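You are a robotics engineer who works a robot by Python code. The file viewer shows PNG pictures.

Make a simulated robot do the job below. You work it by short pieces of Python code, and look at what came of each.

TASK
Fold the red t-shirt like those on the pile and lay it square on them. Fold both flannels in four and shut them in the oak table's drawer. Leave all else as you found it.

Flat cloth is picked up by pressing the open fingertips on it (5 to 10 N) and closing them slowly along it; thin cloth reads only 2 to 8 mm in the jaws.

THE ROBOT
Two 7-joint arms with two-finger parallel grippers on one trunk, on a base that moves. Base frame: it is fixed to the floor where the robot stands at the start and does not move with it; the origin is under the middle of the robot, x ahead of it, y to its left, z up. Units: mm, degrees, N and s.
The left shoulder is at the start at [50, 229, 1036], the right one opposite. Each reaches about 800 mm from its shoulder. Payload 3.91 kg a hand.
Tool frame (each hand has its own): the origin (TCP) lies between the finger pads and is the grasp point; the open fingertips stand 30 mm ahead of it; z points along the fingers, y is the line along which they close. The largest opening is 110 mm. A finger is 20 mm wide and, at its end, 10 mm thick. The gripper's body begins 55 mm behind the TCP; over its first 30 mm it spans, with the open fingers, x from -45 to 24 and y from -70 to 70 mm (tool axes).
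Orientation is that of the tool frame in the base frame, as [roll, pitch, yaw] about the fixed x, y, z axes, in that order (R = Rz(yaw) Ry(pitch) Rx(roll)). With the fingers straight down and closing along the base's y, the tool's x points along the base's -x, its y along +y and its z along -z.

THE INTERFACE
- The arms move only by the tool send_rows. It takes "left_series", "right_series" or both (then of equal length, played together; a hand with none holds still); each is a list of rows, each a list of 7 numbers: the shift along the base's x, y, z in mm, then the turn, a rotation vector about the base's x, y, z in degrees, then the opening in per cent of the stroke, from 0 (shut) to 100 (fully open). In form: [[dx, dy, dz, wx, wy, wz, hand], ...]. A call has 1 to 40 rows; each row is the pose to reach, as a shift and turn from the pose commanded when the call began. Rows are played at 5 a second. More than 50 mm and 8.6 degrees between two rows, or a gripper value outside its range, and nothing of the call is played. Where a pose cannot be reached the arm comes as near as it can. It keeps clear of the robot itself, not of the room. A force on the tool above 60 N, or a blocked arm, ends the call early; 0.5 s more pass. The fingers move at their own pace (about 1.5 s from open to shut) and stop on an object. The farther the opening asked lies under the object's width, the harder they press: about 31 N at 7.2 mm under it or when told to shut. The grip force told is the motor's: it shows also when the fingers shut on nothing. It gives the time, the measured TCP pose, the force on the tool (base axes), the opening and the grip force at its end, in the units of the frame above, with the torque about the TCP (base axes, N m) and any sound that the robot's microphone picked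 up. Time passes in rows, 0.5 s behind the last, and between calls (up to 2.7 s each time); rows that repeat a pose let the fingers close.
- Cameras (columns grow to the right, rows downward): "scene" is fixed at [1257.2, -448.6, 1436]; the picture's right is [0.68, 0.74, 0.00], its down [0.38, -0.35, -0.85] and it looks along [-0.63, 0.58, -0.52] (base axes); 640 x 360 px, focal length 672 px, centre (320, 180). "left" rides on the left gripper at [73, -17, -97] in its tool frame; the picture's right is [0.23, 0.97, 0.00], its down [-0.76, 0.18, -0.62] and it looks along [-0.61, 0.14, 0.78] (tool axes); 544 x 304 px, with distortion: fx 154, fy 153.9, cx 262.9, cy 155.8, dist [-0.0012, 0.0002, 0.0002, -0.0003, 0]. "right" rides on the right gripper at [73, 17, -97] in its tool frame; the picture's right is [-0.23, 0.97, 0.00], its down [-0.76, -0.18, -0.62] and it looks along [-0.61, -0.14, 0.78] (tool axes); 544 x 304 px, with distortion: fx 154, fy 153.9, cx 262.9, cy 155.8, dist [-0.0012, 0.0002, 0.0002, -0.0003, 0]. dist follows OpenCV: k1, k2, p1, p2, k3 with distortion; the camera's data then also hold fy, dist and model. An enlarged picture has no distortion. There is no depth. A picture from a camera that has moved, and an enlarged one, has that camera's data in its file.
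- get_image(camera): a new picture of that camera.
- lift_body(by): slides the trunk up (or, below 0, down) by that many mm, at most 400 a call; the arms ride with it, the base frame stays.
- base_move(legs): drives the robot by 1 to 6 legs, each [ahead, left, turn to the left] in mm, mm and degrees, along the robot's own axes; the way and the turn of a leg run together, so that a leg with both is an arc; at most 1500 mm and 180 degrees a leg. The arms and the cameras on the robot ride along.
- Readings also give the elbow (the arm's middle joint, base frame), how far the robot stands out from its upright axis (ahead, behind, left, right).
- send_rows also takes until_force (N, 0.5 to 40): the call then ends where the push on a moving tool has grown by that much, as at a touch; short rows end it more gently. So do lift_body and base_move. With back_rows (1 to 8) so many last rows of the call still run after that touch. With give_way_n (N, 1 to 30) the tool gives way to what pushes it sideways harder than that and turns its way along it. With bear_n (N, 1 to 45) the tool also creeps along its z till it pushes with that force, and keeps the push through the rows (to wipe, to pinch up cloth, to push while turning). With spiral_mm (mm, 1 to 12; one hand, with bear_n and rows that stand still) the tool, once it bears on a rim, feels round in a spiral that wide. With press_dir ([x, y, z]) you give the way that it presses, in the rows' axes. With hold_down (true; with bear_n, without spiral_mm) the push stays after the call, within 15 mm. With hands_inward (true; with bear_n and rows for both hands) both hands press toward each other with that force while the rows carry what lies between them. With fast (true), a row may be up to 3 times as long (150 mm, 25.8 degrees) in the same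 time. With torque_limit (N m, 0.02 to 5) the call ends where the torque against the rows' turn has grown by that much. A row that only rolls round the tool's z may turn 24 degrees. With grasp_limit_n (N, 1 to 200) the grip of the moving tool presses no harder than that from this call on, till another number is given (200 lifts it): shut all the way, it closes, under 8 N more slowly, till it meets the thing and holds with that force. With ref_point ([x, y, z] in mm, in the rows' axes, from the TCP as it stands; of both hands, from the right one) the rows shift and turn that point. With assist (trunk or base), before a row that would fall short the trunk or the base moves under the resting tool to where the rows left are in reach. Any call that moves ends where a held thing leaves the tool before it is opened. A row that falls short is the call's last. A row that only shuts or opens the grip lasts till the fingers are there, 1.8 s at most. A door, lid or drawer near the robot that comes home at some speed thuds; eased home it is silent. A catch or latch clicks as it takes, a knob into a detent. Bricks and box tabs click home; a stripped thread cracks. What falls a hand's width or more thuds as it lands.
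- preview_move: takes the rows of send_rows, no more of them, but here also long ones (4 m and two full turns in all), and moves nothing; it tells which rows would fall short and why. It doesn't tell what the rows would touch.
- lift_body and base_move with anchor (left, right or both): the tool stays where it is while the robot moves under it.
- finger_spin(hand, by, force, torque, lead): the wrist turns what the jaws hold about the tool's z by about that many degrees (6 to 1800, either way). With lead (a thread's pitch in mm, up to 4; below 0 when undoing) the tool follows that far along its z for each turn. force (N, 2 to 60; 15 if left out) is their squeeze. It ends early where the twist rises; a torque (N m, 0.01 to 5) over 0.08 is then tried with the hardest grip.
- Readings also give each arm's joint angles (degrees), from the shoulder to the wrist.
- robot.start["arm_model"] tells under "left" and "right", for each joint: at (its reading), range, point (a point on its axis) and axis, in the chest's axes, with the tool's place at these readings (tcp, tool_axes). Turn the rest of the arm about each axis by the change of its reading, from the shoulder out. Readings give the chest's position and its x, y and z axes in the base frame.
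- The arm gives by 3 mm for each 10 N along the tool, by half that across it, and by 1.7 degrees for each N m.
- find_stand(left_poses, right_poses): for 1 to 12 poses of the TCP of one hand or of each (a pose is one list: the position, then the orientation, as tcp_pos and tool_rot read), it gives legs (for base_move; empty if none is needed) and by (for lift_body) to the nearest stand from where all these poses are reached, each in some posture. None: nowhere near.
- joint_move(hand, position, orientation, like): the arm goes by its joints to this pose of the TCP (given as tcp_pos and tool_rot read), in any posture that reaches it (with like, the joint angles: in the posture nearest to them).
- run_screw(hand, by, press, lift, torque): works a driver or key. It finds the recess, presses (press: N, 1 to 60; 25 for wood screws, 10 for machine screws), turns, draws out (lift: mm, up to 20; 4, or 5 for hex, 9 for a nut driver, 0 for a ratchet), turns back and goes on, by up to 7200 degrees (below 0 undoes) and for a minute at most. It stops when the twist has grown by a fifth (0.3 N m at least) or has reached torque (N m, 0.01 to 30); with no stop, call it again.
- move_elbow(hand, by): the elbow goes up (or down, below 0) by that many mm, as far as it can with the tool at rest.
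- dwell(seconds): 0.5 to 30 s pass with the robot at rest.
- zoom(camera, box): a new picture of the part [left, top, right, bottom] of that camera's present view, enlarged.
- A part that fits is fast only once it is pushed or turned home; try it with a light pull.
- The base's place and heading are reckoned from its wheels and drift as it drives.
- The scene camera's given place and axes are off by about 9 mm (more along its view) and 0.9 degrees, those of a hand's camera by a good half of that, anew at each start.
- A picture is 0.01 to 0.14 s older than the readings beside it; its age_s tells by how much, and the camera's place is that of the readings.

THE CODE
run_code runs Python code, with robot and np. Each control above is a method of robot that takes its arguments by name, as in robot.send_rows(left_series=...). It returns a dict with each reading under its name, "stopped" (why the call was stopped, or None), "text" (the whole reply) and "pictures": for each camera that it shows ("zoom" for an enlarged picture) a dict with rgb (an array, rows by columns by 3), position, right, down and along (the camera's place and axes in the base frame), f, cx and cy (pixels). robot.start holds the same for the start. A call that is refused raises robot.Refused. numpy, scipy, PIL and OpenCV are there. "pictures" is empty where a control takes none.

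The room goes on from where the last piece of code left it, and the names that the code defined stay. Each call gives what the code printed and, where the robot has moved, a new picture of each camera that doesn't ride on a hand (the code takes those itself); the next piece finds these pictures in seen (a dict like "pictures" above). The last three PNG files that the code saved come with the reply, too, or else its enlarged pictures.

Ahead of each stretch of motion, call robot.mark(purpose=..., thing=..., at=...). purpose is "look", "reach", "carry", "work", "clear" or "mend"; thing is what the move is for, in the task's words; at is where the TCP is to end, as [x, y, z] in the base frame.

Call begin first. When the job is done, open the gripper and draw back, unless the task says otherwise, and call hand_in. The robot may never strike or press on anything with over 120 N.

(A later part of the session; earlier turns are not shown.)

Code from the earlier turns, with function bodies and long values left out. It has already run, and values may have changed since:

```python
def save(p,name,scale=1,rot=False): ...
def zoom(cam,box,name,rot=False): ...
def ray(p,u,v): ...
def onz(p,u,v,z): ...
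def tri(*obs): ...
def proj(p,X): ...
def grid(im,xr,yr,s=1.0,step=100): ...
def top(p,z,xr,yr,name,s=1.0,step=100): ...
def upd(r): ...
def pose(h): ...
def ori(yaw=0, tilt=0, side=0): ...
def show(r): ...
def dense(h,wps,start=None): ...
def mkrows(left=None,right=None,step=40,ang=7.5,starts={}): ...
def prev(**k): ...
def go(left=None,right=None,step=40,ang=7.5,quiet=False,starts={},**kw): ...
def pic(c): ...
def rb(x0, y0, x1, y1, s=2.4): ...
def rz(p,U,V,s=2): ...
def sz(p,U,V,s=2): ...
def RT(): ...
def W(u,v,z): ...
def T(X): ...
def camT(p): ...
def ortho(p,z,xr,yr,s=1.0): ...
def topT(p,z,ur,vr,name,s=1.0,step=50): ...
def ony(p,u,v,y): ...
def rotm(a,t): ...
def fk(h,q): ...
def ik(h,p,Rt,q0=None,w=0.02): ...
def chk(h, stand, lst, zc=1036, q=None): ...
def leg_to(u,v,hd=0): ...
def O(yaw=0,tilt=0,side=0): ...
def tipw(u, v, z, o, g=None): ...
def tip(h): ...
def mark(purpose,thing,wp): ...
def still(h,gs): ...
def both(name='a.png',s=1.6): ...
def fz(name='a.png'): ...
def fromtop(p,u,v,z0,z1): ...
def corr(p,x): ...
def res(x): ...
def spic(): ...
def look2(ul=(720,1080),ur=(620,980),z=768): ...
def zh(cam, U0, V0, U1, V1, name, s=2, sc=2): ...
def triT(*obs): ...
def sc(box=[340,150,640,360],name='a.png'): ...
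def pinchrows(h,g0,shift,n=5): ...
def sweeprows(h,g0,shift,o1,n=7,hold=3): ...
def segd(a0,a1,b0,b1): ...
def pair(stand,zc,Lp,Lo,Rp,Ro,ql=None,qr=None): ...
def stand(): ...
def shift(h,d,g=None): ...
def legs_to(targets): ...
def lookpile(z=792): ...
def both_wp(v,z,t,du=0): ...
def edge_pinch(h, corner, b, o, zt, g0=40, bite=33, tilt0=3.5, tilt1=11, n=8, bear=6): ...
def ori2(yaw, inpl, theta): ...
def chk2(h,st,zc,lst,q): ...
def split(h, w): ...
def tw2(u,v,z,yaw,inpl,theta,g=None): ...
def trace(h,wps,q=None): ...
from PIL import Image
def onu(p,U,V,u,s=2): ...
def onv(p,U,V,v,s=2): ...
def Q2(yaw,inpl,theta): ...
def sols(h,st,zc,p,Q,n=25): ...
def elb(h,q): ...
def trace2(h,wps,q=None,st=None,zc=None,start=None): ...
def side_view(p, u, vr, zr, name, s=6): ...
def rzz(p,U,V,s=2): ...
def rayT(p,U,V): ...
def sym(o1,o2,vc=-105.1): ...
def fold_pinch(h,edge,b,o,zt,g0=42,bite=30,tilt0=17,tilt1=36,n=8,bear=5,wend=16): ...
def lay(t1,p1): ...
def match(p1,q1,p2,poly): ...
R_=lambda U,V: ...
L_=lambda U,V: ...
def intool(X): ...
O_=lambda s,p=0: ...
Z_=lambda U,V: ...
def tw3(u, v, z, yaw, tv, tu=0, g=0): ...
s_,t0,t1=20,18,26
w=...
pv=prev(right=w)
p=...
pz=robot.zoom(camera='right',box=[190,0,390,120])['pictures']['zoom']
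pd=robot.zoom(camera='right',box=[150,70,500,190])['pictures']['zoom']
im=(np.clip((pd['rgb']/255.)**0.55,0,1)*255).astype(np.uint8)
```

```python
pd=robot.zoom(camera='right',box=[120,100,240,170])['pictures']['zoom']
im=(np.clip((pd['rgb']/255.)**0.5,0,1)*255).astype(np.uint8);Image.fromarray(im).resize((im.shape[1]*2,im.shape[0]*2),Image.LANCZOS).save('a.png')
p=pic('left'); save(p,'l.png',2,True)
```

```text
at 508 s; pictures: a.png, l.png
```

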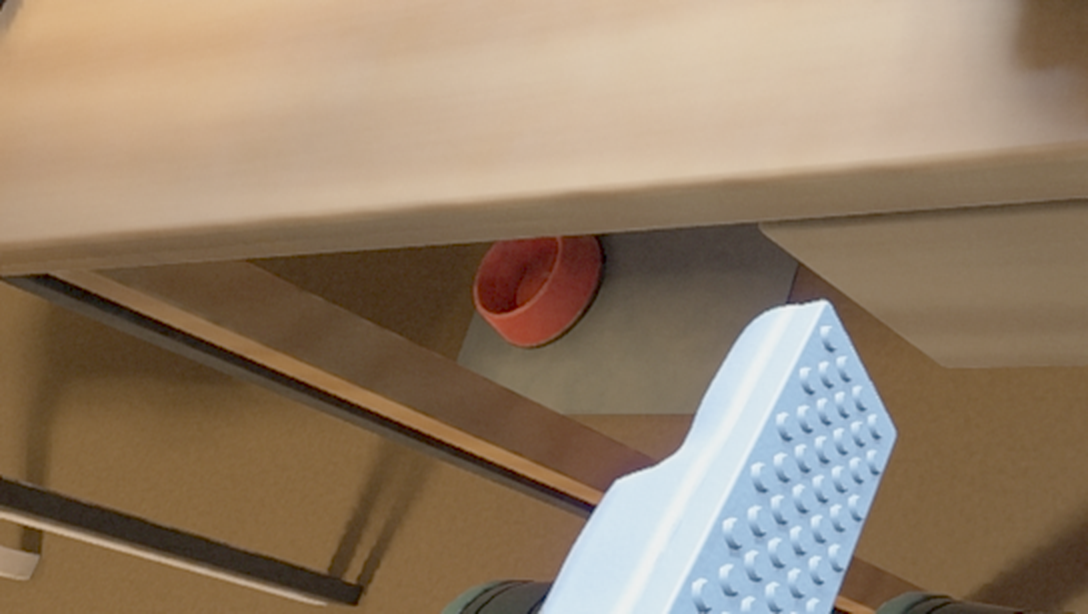

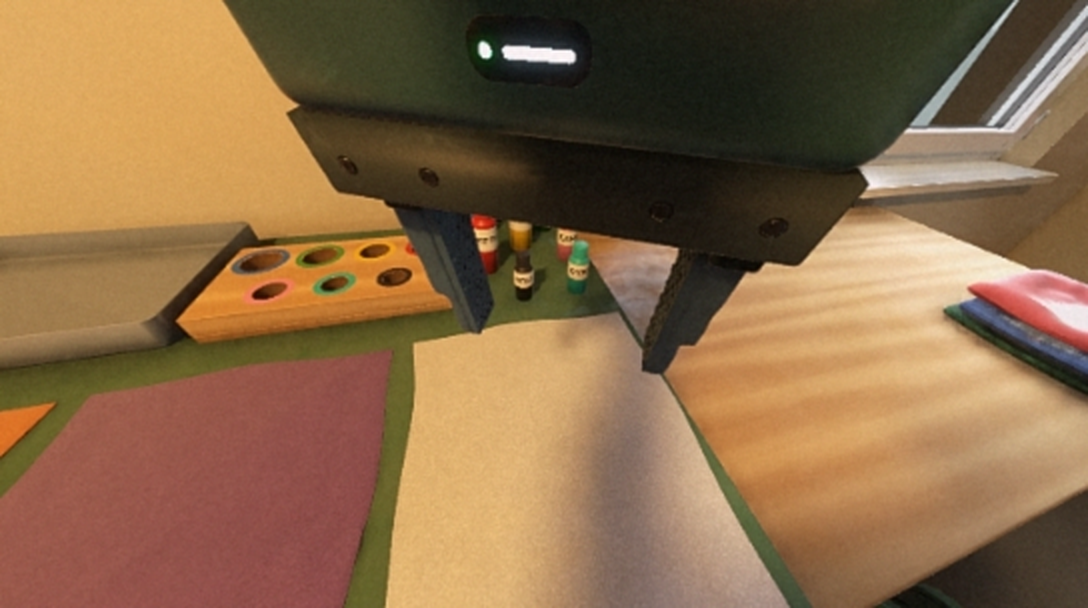

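Request:
hand_in()

```text
Handed in.
```

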